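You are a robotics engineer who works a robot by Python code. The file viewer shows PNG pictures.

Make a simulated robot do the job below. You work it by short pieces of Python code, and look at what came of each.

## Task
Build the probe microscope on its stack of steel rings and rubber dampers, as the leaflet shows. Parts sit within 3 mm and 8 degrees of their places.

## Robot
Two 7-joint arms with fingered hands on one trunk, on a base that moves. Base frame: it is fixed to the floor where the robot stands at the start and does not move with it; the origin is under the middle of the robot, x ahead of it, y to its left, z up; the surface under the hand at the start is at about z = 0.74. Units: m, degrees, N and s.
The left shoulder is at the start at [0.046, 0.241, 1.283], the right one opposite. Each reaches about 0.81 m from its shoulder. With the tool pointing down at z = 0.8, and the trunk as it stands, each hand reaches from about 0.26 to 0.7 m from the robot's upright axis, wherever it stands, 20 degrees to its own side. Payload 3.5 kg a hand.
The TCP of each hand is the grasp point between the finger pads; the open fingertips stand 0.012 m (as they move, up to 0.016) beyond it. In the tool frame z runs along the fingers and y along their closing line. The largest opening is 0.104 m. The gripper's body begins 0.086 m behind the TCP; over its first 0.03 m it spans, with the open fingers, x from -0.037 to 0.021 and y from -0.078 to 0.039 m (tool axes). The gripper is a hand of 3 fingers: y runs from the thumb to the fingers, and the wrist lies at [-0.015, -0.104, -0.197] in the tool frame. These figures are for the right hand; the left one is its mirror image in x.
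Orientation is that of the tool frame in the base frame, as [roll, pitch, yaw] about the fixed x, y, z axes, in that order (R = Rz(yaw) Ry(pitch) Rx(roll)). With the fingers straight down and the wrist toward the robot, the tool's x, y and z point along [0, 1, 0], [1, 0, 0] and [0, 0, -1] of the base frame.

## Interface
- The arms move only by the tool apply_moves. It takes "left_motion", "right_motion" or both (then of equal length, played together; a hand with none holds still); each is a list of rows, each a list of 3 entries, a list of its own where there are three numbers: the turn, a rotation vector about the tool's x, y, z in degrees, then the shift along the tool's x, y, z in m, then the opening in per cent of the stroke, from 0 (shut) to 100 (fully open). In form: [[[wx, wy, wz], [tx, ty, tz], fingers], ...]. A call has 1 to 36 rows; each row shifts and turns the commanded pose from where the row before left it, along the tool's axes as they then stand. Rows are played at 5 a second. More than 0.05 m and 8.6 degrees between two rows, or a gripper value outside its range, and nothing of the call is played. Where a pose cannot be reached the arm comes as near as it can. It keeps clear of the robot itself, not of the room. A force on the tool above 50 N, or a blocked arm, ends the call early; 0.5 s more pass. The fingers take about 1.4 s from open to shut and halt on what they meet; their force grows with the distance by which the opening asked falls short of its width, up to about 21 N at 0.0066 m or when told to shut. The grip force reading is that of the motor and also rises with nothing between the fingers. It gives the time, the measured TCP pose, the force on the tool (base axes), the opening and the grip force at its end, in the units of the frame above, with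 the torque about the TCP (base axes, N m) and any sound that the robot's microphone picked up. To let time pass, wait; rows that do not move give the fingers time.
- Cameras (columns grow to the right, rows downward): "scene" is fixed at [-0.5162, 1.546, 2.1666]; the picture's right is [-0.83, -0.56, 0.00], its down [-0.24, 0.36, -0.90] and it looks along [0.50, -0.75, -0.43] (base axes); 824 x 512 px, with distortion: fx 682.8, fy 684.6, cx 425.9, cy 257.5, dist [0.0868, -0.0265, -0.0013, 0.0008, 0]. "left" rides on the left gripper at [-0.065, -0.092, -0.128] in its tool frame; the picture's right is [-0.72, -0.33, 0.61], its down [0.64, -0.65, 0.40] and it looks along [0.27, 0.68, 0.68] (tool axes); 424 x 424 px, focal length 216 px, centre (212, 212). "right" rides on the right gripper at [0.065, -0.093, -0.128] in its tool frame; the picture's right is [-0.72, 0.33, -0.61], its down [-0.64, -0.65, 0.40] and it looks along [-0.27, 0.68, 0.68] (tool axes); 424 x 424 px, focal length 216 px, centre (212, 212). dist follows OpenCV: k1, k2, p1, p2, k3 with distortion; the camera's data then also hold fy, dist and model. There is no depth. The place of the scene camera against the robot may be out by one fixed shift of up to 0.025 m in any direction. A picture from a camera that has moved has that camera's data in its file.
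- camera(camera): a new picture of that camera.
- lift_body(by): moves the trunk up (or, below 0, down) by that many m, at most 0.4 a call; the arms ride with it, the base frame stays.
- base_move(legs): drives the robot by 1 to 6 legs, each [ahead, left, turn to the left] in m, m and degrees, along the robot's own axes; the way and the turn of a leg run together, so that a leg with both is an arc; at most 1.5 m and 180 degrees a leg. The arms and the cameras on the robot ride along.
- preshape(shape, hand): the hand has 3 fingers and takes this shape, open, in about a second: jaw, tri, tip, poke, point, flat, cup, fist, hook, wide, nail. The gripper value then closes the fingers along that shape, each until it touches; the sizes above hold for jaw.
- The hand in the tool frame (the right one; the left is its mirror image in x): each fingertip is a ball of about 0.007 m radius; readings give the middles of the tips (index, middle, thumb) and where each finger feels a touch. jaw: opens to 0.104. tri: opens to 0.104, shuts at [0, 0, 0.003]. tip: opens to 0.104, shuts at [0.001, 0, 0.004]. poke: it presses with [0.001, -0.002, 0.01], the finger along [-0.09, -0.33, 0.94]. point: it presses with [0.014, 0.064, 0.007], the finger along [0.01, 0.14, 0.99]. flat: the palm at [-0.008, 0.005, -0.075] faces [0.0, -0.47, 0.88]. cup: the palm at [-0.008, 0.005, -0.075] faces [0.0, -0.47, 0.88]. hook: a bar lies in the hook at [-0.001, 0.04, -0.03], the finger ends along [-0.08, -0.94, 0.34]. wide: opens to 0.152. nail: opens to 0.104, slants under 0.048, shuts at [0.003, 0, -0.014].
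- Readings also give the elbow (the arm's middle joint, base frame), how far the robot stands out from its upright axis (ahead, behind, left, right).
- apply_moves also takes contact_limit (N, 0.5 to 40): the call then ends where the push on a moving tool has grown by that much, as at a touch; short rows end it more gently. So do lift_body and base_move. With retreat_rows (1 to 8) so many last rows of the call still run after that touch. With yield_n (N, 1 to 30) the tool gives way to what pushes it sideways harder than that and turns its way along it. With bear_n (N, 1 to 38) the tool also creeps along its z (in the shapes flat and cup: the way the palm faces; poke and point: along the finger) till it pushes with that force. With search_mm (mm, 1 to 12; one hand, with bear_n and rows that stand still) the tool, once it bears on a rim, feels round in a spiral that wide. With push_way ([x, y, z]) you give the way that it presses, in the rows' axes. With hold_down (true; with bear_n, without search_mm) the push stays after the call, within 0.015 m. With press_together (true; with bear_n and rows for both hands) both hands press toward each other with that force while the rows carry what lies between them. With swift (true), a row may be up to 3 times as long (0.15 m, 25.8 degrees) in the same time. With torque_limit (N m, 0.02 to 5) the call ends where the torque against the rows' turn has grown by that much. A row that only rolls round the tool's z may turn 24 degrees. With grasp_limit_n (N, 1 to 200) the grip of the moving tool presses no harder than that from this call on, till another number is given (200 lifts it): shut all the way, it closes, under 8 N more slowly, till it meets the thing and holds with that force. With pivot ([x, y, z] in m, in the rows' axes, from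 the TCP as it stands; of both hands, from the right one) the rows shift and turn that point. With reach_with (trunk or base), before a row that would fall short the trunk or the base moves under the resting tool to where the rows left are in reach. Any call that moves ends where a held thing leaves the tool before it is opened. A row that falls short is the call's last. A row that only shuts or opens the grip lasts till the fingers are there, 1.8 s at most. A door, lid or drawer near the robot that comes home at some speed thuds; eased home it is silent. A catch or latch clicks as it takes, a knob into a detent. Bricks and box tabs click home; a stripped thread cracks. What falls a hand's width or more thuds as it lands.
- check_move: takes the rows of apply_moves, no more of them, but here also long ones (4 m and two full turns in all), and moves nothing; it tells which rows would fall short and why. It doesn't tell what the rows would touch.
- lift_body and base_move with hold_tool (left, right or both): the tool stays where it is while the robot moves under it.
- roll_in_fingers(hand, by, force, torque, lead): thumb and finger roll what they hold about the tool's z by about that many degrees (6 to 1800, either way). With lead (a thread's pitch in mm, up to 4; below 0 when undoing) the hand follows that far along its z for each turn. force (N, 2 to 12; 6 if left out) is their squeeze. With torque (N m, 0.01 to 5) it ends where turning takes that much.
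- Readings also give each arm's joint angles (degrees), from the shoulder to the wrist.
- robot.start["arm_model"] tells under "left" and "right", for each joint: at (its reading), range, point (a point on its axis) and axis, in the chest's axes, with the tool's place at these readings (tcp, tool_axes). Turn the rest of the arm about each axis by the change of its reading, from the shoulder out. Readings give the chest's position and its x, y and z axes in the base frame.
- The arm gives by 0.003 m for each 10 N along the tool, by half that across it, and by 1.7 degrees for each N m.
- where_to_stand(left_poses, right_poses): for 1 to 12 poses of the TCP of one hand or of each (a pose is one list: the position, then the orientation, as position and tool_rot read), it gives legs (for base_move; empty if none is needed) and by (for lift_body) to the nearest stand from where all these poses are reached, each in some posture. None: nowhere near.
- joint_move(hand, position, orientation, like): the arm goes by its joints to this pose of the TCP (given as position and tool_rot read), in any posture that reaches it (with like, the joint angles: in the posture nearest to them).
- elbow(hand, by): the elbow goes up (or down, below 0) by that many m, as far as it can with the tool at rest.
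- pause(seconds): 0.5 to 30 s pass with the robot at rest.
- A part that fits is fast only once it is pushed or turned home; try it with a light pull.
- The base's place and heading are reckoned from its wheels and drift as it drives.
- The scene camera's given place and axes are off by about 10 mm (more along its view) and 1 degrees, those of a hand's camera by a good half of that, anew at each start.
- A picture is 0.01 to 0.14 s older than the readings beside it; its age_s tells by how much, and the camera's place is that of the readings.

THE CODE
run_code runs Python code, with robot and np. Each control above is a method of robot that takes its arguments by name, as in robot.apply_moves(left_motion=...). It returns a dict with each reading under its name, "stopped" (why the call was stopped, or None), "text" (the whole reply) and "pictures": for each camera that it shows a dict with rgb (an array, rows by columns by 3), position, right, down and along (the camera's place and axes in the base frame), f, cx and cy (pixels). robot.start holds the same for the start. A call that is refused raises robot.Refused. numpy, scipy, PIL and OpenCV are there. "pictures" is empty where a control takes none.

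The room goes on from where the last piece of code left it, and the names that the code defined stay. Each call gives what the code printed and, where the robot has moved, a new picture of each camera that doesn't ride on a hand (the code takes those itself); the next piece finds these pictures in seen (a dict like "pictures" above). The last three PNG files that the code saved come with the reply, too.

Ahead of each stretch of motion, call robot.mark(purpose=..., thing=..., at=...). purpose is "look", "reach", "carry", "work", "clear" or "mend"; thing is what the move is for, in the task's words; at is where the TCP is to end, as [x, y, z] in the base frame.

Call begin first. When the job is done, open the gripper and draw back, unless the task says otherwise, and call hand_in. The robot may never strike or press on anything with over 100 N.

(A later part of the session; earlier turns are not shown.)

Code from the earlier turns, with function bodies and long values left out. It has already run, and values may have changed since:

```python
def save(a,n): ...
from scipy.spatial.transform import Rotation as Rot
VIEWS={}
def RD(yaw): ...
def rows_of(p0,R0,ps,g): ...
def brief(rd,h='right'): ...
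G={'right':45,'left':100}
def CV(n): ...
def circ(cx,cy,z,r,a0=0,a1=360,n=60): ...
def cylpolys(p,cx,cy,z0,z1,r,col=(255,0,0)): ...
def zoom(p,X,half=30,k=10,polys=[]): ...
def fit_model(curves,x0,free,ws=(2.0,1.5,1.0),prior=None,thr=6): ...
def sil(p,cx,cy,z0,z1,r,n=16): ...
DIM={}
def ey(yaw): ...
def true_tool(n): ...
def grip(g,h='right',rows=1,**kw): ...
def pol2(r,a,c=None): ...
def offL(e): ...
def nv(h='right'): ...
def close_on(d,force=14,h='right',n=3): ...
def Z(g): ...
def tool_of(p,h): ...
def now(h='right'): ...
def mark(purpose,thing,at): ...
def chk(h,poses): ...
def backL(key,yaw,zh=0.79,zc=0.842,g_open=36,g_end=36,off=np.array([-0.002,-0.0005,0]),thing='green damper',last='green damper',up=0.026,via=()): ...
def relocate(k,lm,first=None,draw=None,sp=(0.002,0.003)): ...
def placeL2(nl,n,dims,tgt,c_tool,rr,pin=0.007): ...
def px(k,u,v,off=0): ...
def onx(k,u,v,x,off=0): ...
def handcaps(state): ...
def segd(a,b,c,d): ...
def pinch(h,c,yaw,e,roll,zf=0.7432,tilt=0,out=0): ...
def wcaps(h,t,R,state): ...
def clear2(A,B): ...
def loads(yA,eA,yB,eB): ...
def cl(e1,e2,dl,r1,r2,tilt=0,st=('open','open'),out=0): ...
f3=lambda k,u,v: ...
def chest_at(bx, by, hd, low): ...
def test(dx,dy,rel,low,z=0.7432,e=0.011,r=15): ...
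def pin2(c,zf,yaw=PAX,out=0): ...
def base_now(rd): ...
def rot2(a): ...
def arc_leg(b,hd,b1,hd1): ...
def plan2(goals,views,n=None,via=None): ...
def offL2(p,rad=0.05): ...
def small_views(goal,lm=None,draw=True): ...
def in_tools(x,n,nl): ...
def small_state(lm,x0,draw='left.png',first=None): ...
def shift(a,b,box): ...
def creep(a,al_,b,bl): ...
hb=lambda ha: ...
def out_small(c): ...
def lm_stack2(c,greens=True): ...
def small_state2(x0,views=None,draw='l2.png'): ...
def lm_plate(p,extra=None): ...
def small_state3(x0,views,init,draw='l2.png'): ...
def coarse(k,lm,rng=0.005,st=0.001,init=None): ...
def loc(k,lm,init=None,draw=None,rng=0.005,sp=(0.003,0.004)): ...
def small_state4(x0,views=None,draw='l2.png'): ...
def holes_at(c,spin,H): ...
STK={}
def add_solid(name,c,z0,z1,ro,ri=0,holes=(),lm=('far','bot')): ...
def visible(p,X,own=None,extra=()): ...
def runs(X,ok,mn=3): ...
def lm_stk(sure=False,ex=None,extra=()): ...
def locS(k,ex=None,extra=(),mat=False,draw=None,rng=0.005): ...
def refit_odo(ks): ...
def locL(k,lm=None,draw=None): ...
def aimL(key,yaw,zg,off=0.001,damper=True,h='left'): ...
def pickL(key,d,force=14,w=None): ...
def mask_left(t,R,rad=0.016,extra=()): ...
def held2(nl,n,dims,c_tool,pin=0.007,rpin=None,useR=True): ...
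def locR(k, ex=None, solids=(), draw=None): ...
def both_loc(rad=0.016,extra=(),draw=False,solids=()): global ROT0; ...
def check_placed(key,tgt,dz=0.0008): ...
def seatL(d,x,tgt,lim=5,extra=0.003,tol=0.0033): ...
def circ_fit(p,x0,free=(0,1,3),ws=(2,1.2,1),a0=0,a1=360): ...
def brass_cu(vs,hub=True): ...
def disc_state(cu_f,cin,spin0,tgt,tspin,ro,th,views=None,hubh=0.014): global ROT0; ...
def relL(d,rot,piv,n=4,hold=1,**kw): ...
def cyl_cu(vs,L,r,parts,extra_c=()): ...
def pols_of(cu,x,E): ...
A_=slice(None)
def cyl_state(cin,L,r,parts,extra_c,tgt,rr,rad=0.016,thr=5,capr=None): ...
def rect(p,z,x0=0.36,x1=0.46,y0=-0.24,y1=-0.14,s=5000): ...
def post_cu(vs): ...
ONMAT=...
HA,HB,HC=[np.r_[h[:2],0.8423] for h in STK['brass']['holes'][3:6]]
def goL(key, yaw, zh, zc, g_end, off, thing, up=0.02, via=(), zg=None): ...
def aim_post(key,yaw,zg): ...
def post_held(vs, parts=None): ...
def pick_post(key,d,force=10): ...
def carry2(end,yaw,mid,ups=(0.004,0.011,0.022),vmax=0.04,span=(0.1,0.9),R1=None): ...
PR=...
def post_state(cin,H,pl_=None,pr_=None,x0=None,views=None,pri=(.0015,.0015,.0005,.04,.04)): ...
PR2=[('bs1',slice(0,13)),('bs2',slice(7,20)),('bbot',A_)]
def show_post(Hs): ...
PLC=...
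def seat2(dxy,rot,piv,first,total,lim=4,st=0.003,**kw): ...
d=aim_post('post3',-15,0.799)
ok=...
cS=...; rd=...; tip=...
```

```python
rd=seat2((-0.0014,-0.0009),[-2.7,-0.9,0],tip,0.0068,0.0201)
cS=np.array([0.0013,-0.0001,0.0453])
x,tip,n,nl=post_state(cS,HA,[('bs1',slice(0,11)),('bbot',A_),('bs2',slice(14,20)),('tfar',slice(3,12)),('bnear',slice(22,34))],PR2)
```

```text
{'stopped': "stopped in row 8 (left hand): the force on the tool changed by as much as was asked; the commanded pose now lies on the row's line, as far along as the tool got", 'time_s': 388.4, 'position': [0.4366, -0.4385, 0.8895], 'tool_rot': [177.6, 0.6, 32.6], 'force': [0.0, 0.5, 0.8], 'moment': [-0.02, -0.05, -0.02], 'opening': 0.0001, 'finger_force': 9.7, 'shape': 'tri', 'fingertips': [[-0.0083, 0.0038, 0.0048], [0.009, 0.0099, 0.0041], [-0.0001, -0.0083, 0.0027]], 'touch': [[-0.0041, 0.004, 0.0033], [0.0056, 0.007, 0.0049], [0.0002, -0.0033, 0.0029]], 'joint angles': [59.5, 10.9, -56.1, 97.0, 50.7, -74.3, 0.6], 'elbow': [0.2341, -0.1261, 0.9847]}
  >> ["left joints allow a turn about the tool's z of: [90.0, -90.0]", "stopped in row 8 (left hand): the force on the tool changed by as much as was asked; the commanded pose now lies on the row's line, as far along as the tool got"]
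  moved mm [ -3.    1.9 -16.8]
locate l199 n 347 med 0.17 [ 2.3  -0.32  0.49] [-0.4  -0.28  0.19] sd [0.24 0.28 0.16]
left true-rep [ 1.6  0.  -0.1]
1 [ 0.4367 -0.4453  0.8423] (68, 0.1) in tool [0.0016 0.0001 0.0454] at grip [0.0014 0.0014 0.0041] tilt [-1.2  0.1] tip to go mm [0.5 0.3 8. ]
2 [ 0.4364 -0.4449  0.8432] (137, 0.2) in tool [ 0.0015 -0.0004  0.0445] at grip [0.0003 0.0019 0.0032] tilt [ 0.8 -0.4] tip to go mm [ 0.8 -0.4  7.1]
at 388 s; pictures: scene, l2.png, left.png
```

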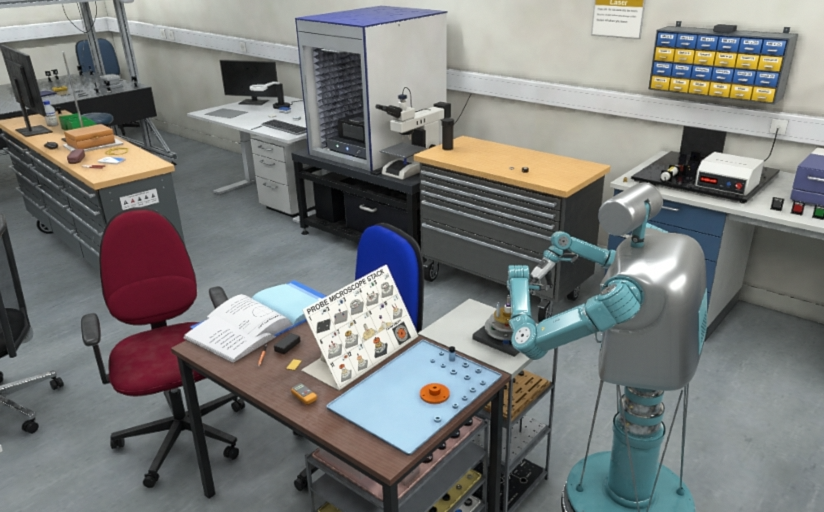

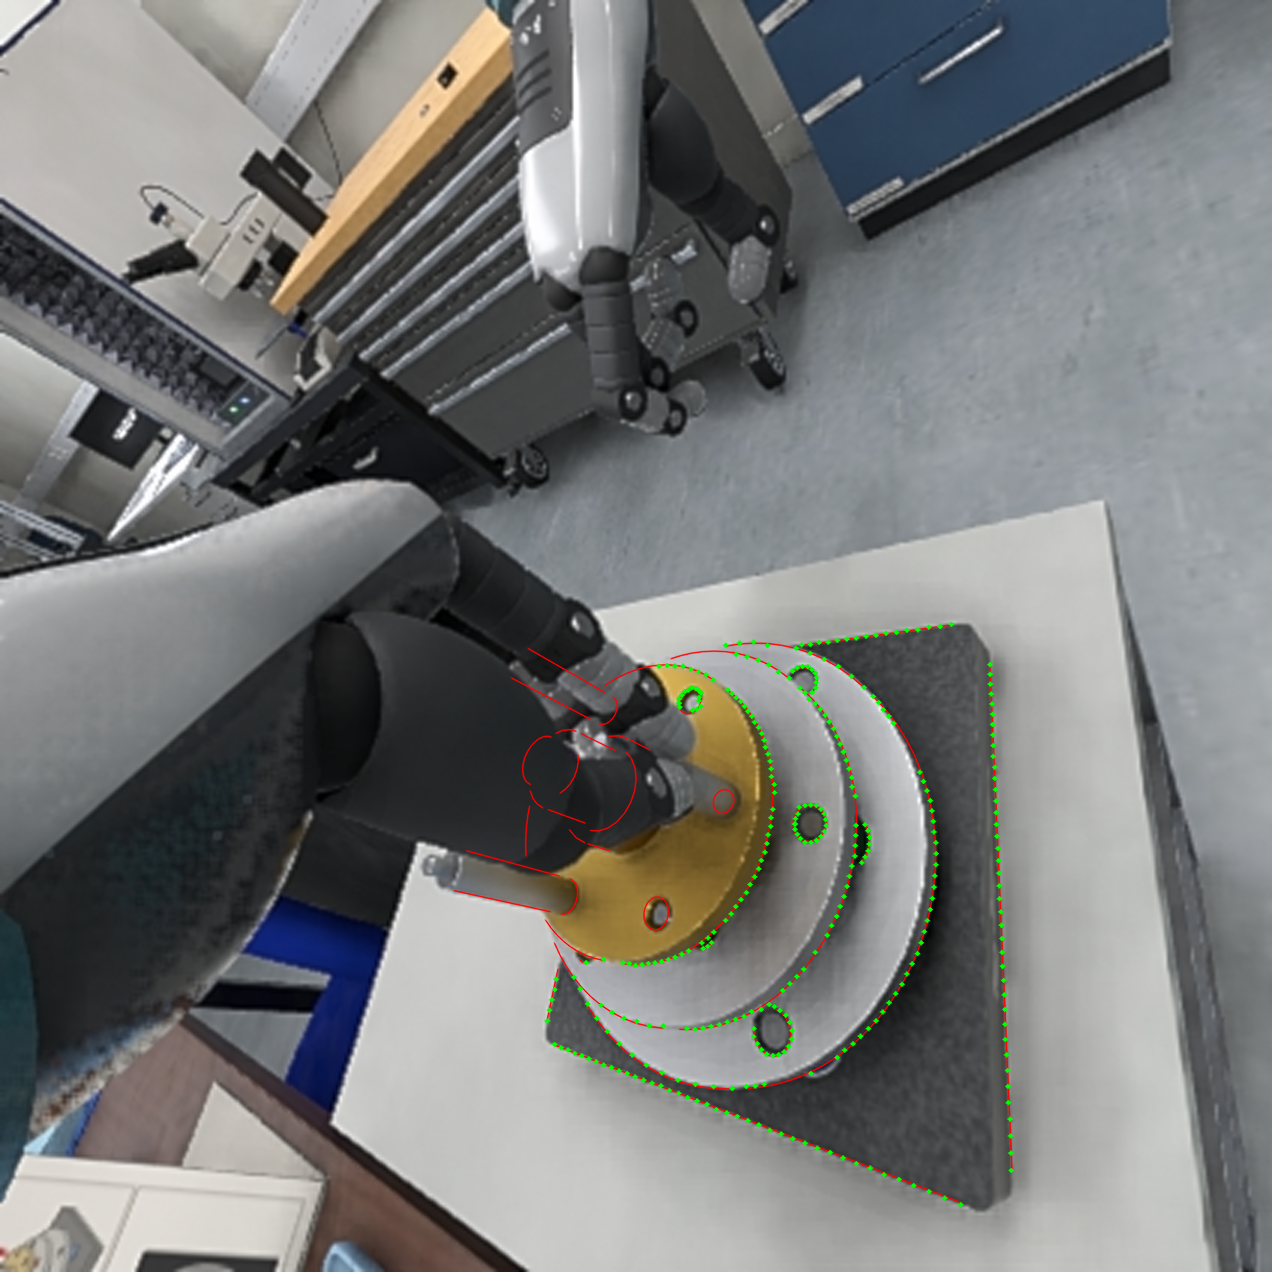

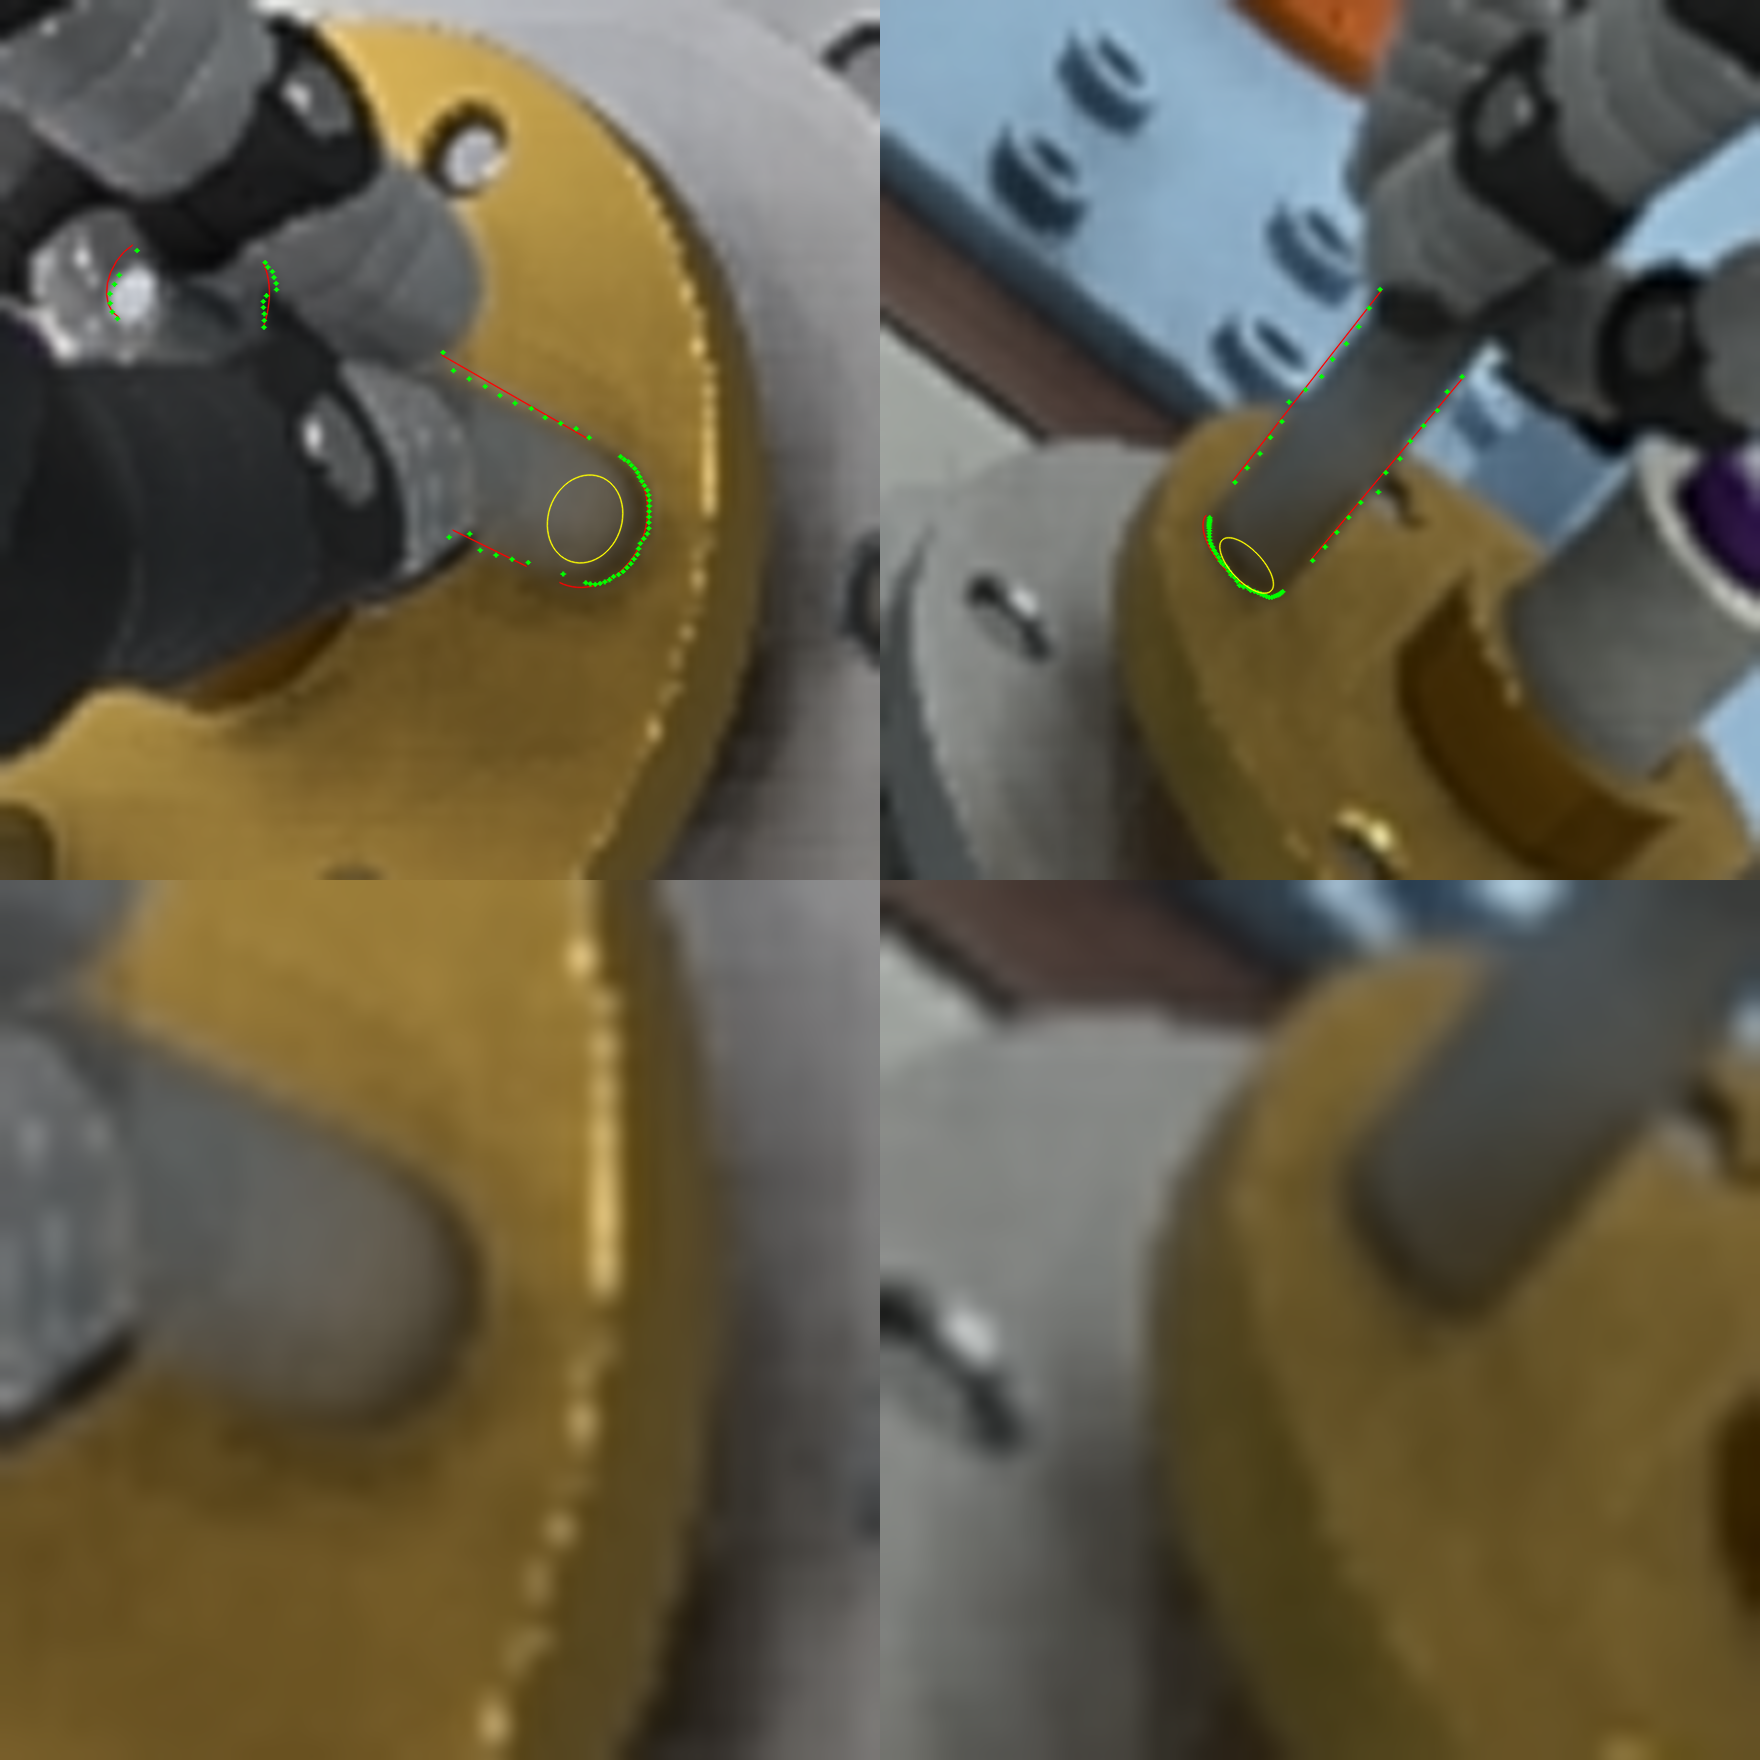

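```python
for y1,y2 in ((-20,-20),(-30,-30),(-40,-40),(60,-60)):
    print(y1,y2);chk('left',[((0.436,-0.444,0.925),-58),((0.48,-0.2,0.9),(y1-58)/2),((0.511,-0.002,0.795),y1),((0.511,-0.002,0.768),y1),((0.505,-0.05,0.87),y1),((0.485,-0.33,0.95),y2),((0.476,-0.449,0.945),y2),((0.476,-0.449,0.918),y2),((0.476,-0.449,0.95),y2),
        ((0.569,-0.204,0.82),-20),((0.569,-0.204,0.794),-20),((0.569,-0.204,0.85),-20),((0.49,-0.41,0.995),-45),((0.476,-0.449,0.985),-45),((0.476,-0.449,0.935),-45)])
rd=robot.check_move(left_motion=[Z(0)])
for k in ('l153','l155'):
    p=CV(k);print(k)
    for a in (-65.4,174.5,54.5):
        c=pol2(0.040,a,DIM['orange'][:2]);f_=circ_fit(p,[c[0],c[1],0.7527,0.004]);v=f_[0][:2]-DIM['orange'][:2];print(np.round(f_[0],4),f_[1],round(np.hypot(*v),4),round(np.degrees(np.arctan2(v[1],v[0])),1))
p=CV('l155');save(zoom(p,np.r_[DIM['orange'][:2],0.76],90,8),'left.png')
```

```text
-20 -20
left every row is in reach
left fingertips at the last pose, as now bent (base frame): [[0.477, -0.453, 0.931], [0.494, -0.445, 0.932], [0.475, -0.439, 0.932]]
-30 -30
left every row is in reach
left fingertips at the last pose, as now bent (base frame): [[0.477, -0.453, 0.931], [0.494, -0.445, 0.932], [0.475, -0.439, 0.932]]
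-40 -40
left every row is in reach
left fingertips at the last pose, as now bent (base frame): [[0.477, -0.453, 0.931], [0.494, -0.445, 0.932], [0.475, -0.438, 0.932]]
60 -60
left every row is in reach
left fingertips at the last pose, as now bent (base frame): [[0.477, -0.453, 0.931], [0.494, -0.445, 0.932], [0.475, -0.439, 0.932]]
l153
[ 0.5289 -0.0369  0.7527  0.0043] (34, 0.09) 0.04 -67.7
[0.4722 0.0043 0.7527 0.0042] (36, 0.11) 0.0417 174.3
[0.5364 0.0323 0.7527 0.0037] (34, 0.23) 0.0393 54.7
l155
[ 0.5294 -0.0367  0.7527  0.0043] (36, 0.09) 0.0401 -67.0
[0.4719 0.0033 0.7527 0.0043] (36, 0.04) 0.0419 175.7
[0.5365 0.0329 0.7527 0.0042] (30, 0.09) 0.0399 55.1
at 388 s; pictures: scene, left.png
```

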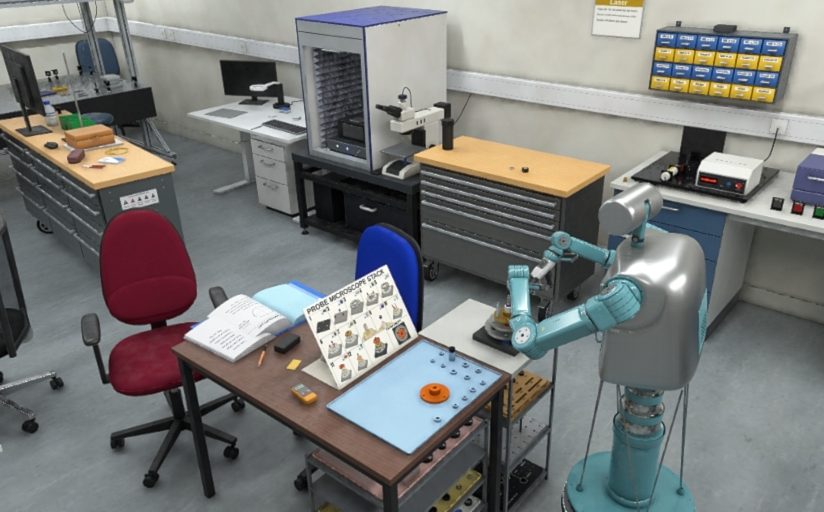

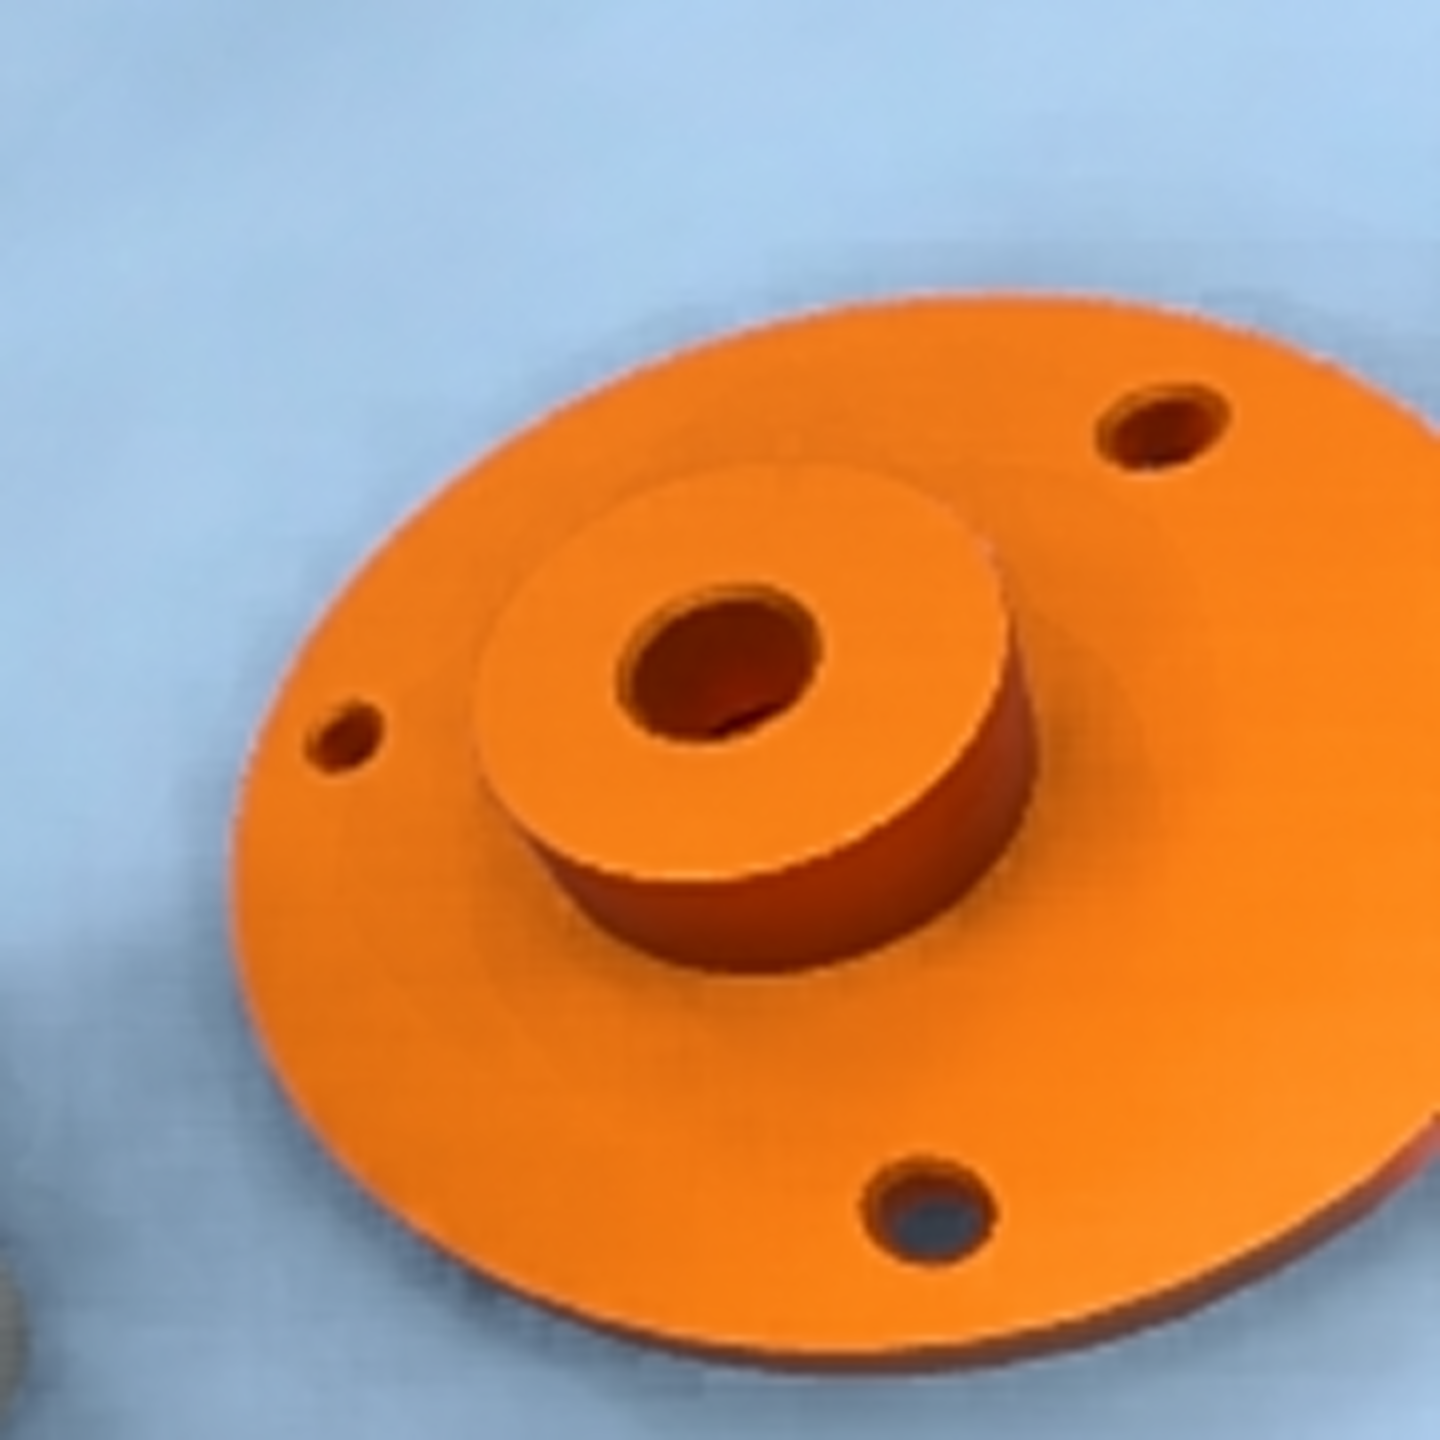

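```python
mark('clear','steel post',np.r_[HA[:2],0.92])
rd=robot.apply_moves(left_motion=[Z(19)]);G['left']=19
add_solid('postA',HA+[-0.0003,0,0],0.8428,0.8943,0.00588,0,(),lm=('s1','s2','bot'))
STK['brass']['holes']=[h for h in STK['brass']['holes'] if np.hypot(*(h[:2]-HA[:2]))>0.002]
rd=goL('orhub',-30,0.792,0.85,52,np.array([-0.003,-0.003,0]),'orange head',up=0.03,zg=0.768,via=[np.array([0.455,-0.33,0.92])])
HO=[(0.040,a,0.0042) for a in (-65.4,174.6,54.6)]
def or_cu(vs,hub=True):
    def cu(x):
        Rr=Rot.from_rotvec([x[3],x[4],0]).as_matrix()@Rot.from_rotvec([0,0,x[5]]).as_matrix();c=x[:3];out=[]
        for p,mf in vs:
            q={'position':Rr.T@(p['position']-c)};S_=sil(q,0,0,-OTH,0,0.0498,50)
            cs=[S_['far'],S_['bot']]
            if p['cam']=='left': cs+=[circ(*pol2(hr,ha,np.zeros(2)),0,r_,n=16) for hr,ha,r_ in HO]+[circ(0,0,0.0203,0.0074,n=20),sil(q,0,0,0,0.0203,0.0188,20)['bot']]
            out+=[(p,p['rgb'],X@Rr.T+c,0,mf) for X in cs]
        return out
    return cu
OTH=0.0088
nl=nv('left');locL(nl,draw='l2.png');p=CV(nl);t,R=true_tool(nl)
cu=or_cu([(p,offL)]);x,st_,E=fit_model(cu,np.r_[DIM['orange'][:2],0.7527,0,0,0],[0,1,5],ws=(3,2,1),thr=10,prior=np.array([.003,.003,.05]))
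d=np.r_[x[:2],0.7675]-0.0012*ey(-30)-t
print(np.round(x[:3],4),np.degrees(x[5]),st_,'to go',np.round(d*1000,1),'rot',np.round(Rot.from_matrix(R@RD(-30).T).as_rotvec(degrees=True),2),'true-rep',np.round((t-tool_of(VIEWS[nl],'left')[0])*1000,1))
save(zoom(p,x[:3],75,8,pols_of(cu,x,E)['l']),'left.png')
nP=show_post([HA,HB,HC])
```

```text
{'stopped': None, 'time_s': 394.1, 'position': [0.5113, 0.0041, 0.7928], 'tool_rot': [179.6, -0.1, 60.2], 'force': [-0.5, 0.9, 0.4], 'moment': [0.01, -0.01, 0.02], 'opening': 0.0516, 'finger_force': 0.1, 'shape': 'tri', 'fingertips': [[-0.009, 0.0347, 0.004], [0.0092, 0.0339, 0.0042], [0.0, -0.0344, 0.0029]], 'joint angles': [52.0, 40.8, -32.1, 60.2, 74.0, -60.7, -42.2], 'elbow': [0.1536, 0.0169, 1.0064]}
  >> ["left joints allow a turn about the tool's z of: [30.0, -140.0]"]
  err mm [ 1.1 -0.3  0.4]
locate l200 n 225 med 0.12 [ 5.6   1.55 -0.06] [ 0.05 -0.29  0.27] sd [0.35 0.23 0.36]
[5.139e-01 2.000e-04 7.527e-01] -0.06331386773501578 (118, 0.12) to go [ -1.9   0.4 -24.5] rot [-0.4  -0.09 -0.51] true-rep [ 3.8  3.  -0.4]
at 394 s; pictures: scene, l2.png, left.png, right.png
```

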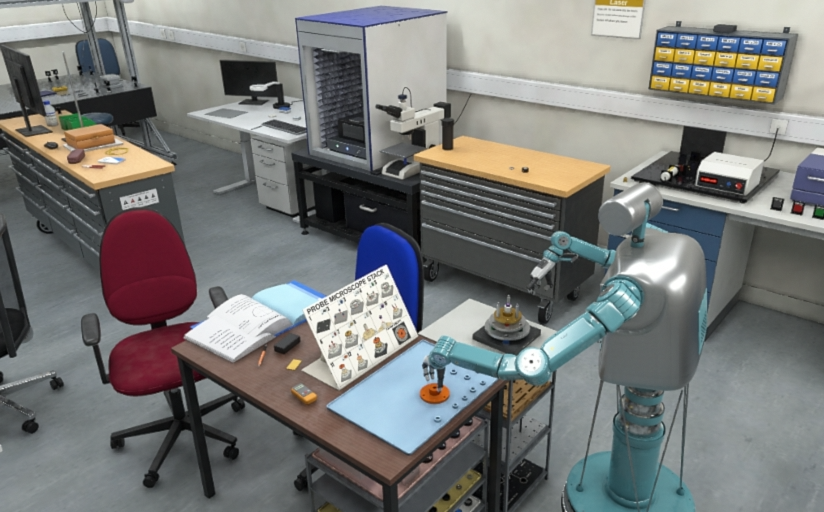

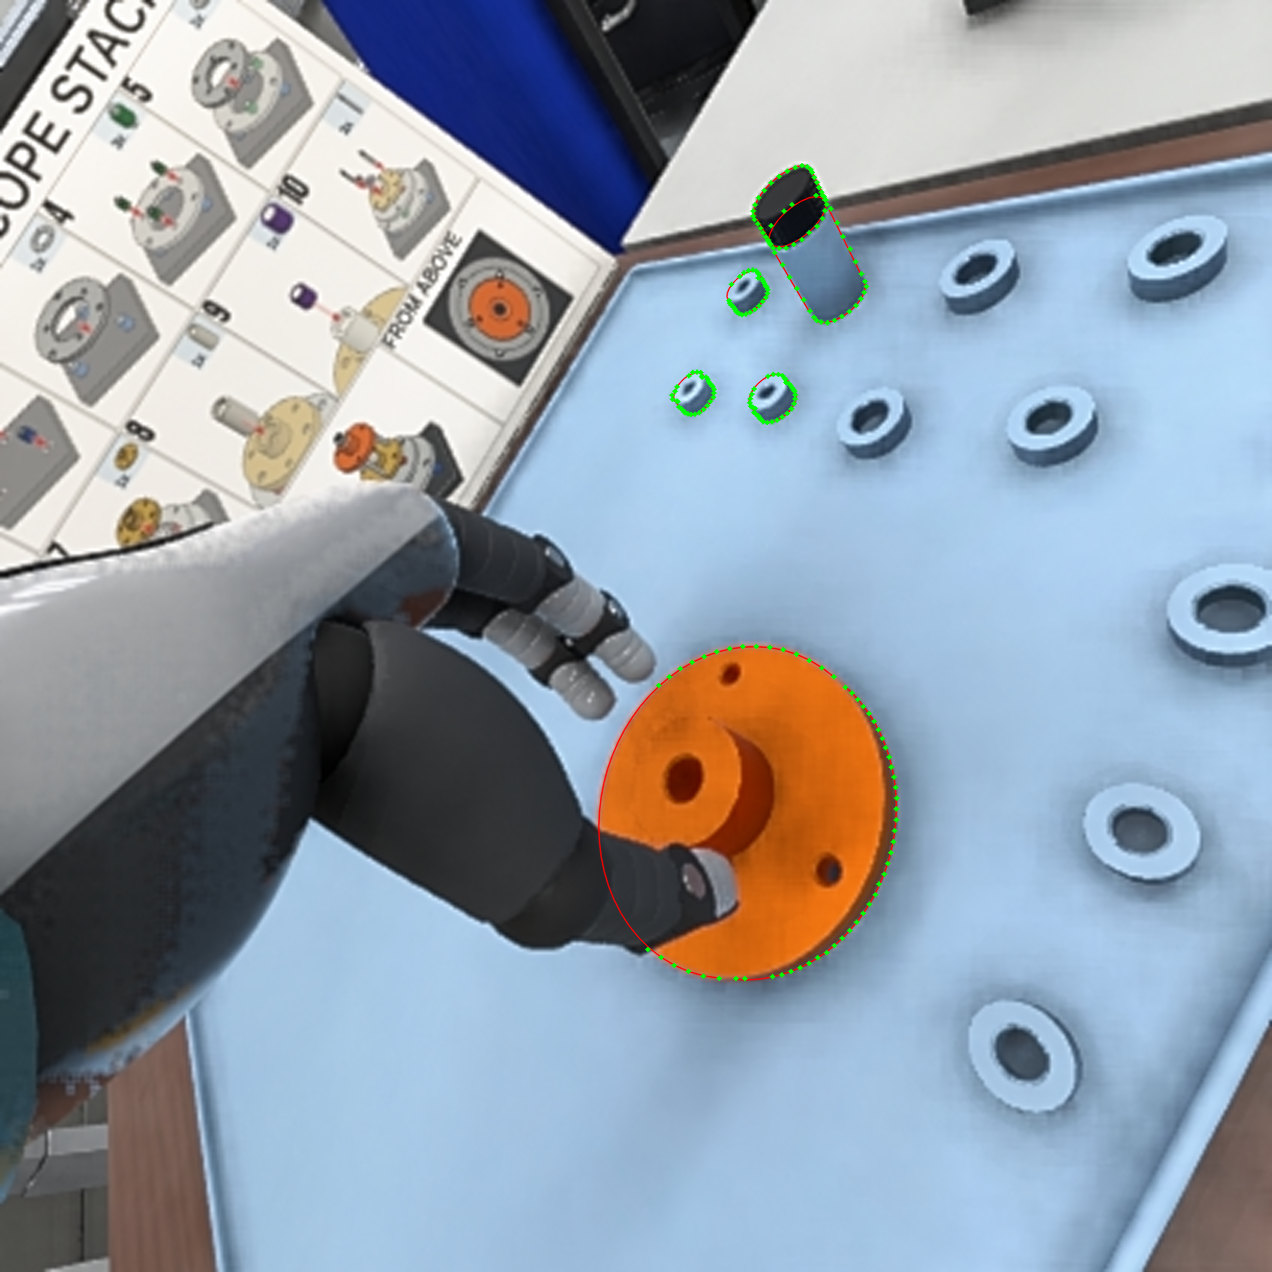

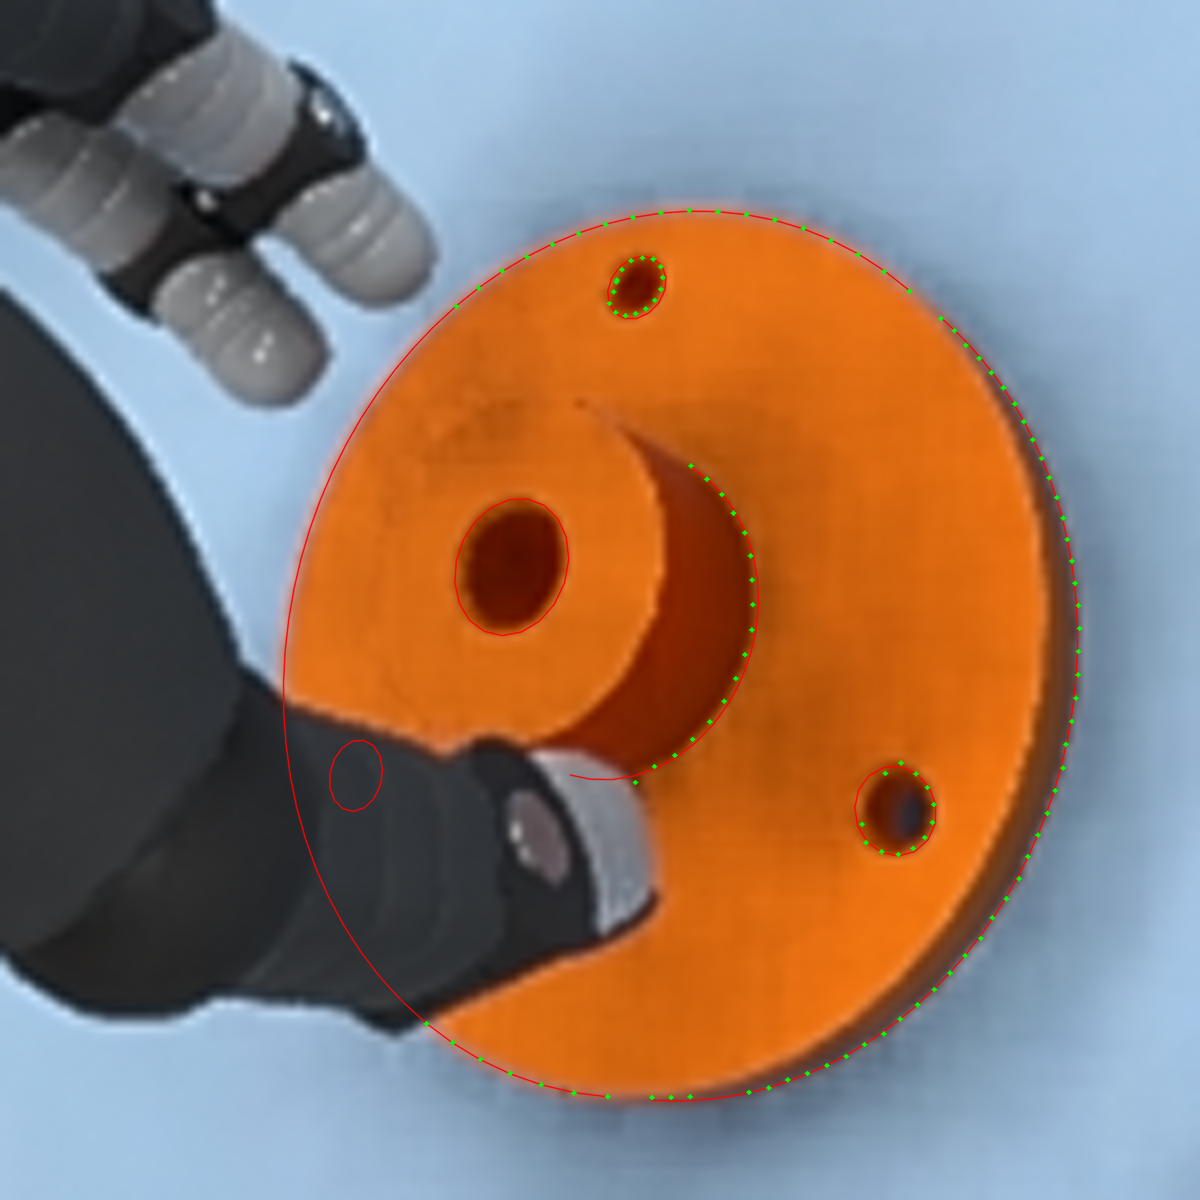

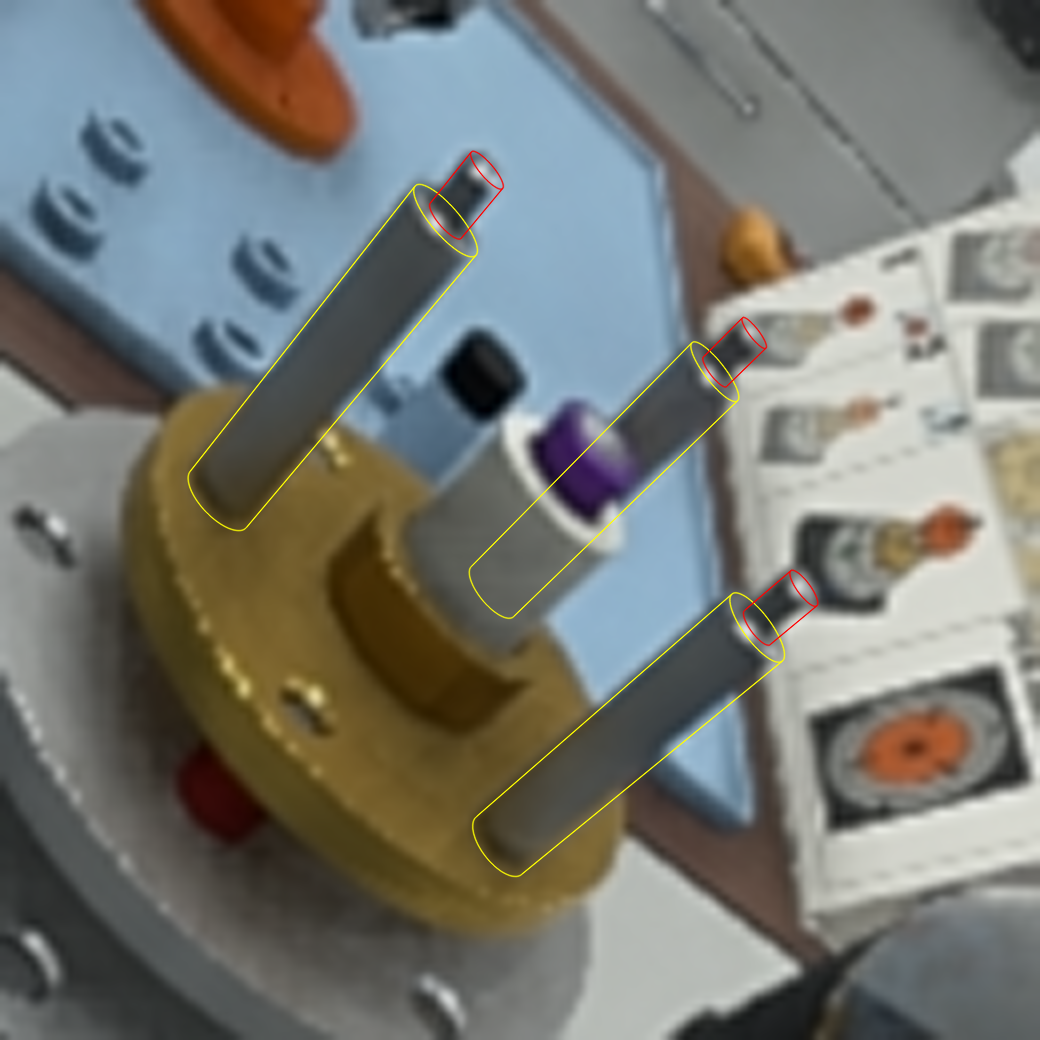

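```python
rd=close_on(d,200,h='left',n=3)
if rd['left_finger_force']<15: rd=grip(0,'left')
ONMAT.discard('orange');nl=nv('left');locL(nl);p=CV(nl);t,R=true_tool(nl)
cu=or_cu([(p,offL)]);x,st_,E=fit_model(cu,np.r_[DIM['orange'][:2],0.7527,0,0,0],range(6),ws=(3,2,1),thr=10,prior=np.array([.003,.003,.0005,.01,.01,.05]))
cO=R.T@(x[:3]-t);print(np.round(x[:3],4),np.round(np.degrees(x[3:]),2),st_,'in tool',np.round(cO,4),'rot',np.round(Rot.from_matrix(R@RD(-30).T).as_rotvec(degrees=True),2))
RO_in=R.T@Rot.from_rotvec([x[3],x[4],0]).as_matrix()@Rot.from_rotvec([0,0,x[5]]).as_matrix()
save(zoom(p,x[:3],75,8,pols_of(cu,x,E)['l']),'left.png')
```

```text
{'stopped': None, 'time_s': 396.6, 'position': [0.5095, 0.0037, 0.7683], 'tool_rot': [179.7, -0.1, 60.4], 'force': [0.2, 0.0, -0.1], 'mean force': [0.15, -0.25, 0.02], 'moment': [0.0, 0.02, 0.01], 'opening': 0.0295, 'finger_force': 21.0, 'shape': 'tri', 'fingertips': [[-0.0091, 0.0207, 0.0041], [0.0086, 0.022, 0.0025], [-0.0003, -0.0232, 0.0027]], 'touch': [[-0.0069, 0.017, 0.0049], [0.0072, 0.0181, 0.0032], [0.0, -0.0177, 0.0028]], 'joint angles': [50.9, 39.0, -31.9, 56.6, 74.3, -58.3, -45.5], 'elbow': [0.1548, 0.009, 0.9979]}
  >> ["left joints allow a turn about the tool's z of: [20.0, -140.0]"]
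  moved mm [ -0.4  -0.3 -25.5]
locate l202 n 160 med 0.14 [ 4.21  0.31 -0.83] [ 0.12 -0.09  0.16] sd [0.63 0.45 0.66]
[0.5126 0.0009 0.7532] [-0.28  0.1  -0.05] (108, 0.14) in tool [ 0.0007 -0.0004  0.0143] rot [-0.16 -0.09 -0.32]
at 397 s; pictures: scene, left.png
```

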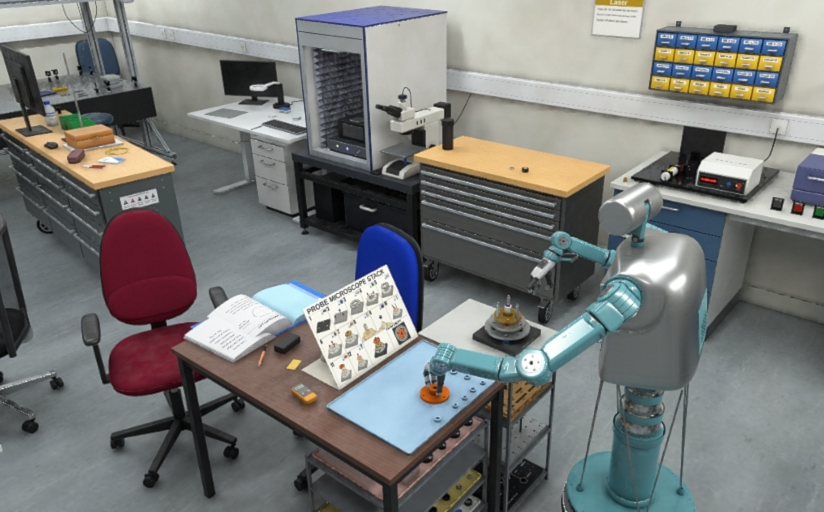

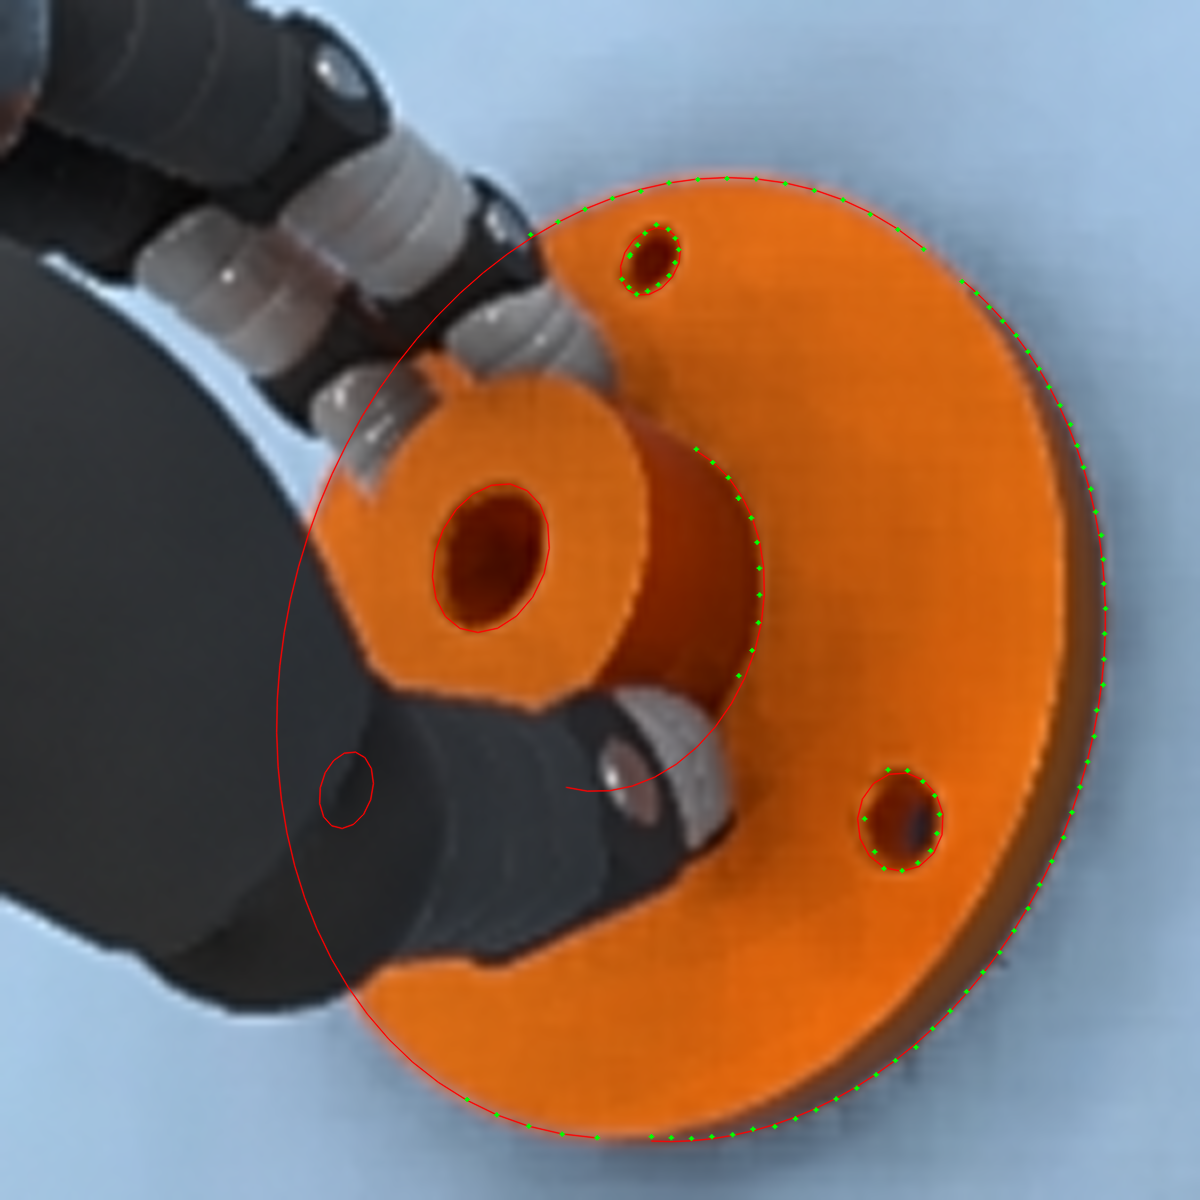

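```python
OT=np.array([0.4771,-0.4486,0.9031])
mark('carry','orange head',[0.4771,-0.4486,0.9175])
p0,_=now('left');end=OT+[0,0,0.017]-RD(-29.8)@cO+[-0.001,-0.0005,0]
rd=carry2(end,-29.8,[p0+[-0.002,-0.02,0.065],p0+[-0.01,-0.14,0.145],(0.486,-0.31,0.948),(0.479,-0.41,0.947)],ups=(0.003,0.009,0.02))
x,n,nl=disc_state(or_cu,cO,0.5,OT,0.5,0.0498,OTH,hubh=0.0203)
pl,pr=CV(nl),CV(n);pol=[]
for H in (HA,HB,HC): pol+=cylpolys(pr,H[0],H[1],0.8943,0.9023,0.003,(255,0,0))
save(zoom(pr,np.array([0.4771,-0.4486,0.9]),60,12,pol),'right.png')
```

```text
{'stopped': None, 'time_s': 401.2, 'position': [0.4804, -0.4451, 0.9354], 'tool_rot': [-179.9, -0.3, 60.6], 'force': [0.0, 0.3, -1.9], 'moment': [0.0, 0.01, -0.03], 'opening': 0.0283, 'finger_force': 20.9, 'shape': 'tri', 'fingertips': [[-0.0091, 0.0207, 0.0041], [0.0106, 0.0228, 0.0029], [-0.0003, -0.0232, 0.0027]], 'touch': [[-0.0068, 0.018, 0.0039], [0.0083, 0.0175, 0.0032], [0.0001, -0.0177, 0.0027]], 'joint angles': [67.5, 3.3, -57.5, 92.6, 35.4, -85.6, 30.3], 'elbow': [0.2606, -0.1631, 1.0214]}
  >> ["left joints allow a turn about the tool's z of: [90.0, -60.0]"]
  err mm [ 0.9 -0.5 -0.7]
locate l204 n 363 med 0.22 [ 1.99  1.61 -1.56] [ 0.53 -0.39 -0.05] sd [0.33 0.24 0.2 ]
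1 [ 0.478  -0.4483  0.9197] [ 1.15 -0.03  0.69] (101, 0.15) in tool [ 0.0012 -0.0005  0.0142] to go mm [ -0.9  -0.3 -16.6] spin -0.19
2 [ 0.4777 -0.4482  0.9206] [ 1.96 -0.16  0.86] (175, 0.2) in tool [ 0.0011 -0.0008  0.0134] to go mm [ -0.6  -0.4 -17.5] spin -0.36
at 401 s; pictures: scene, l2.png, left.png, right.png
```

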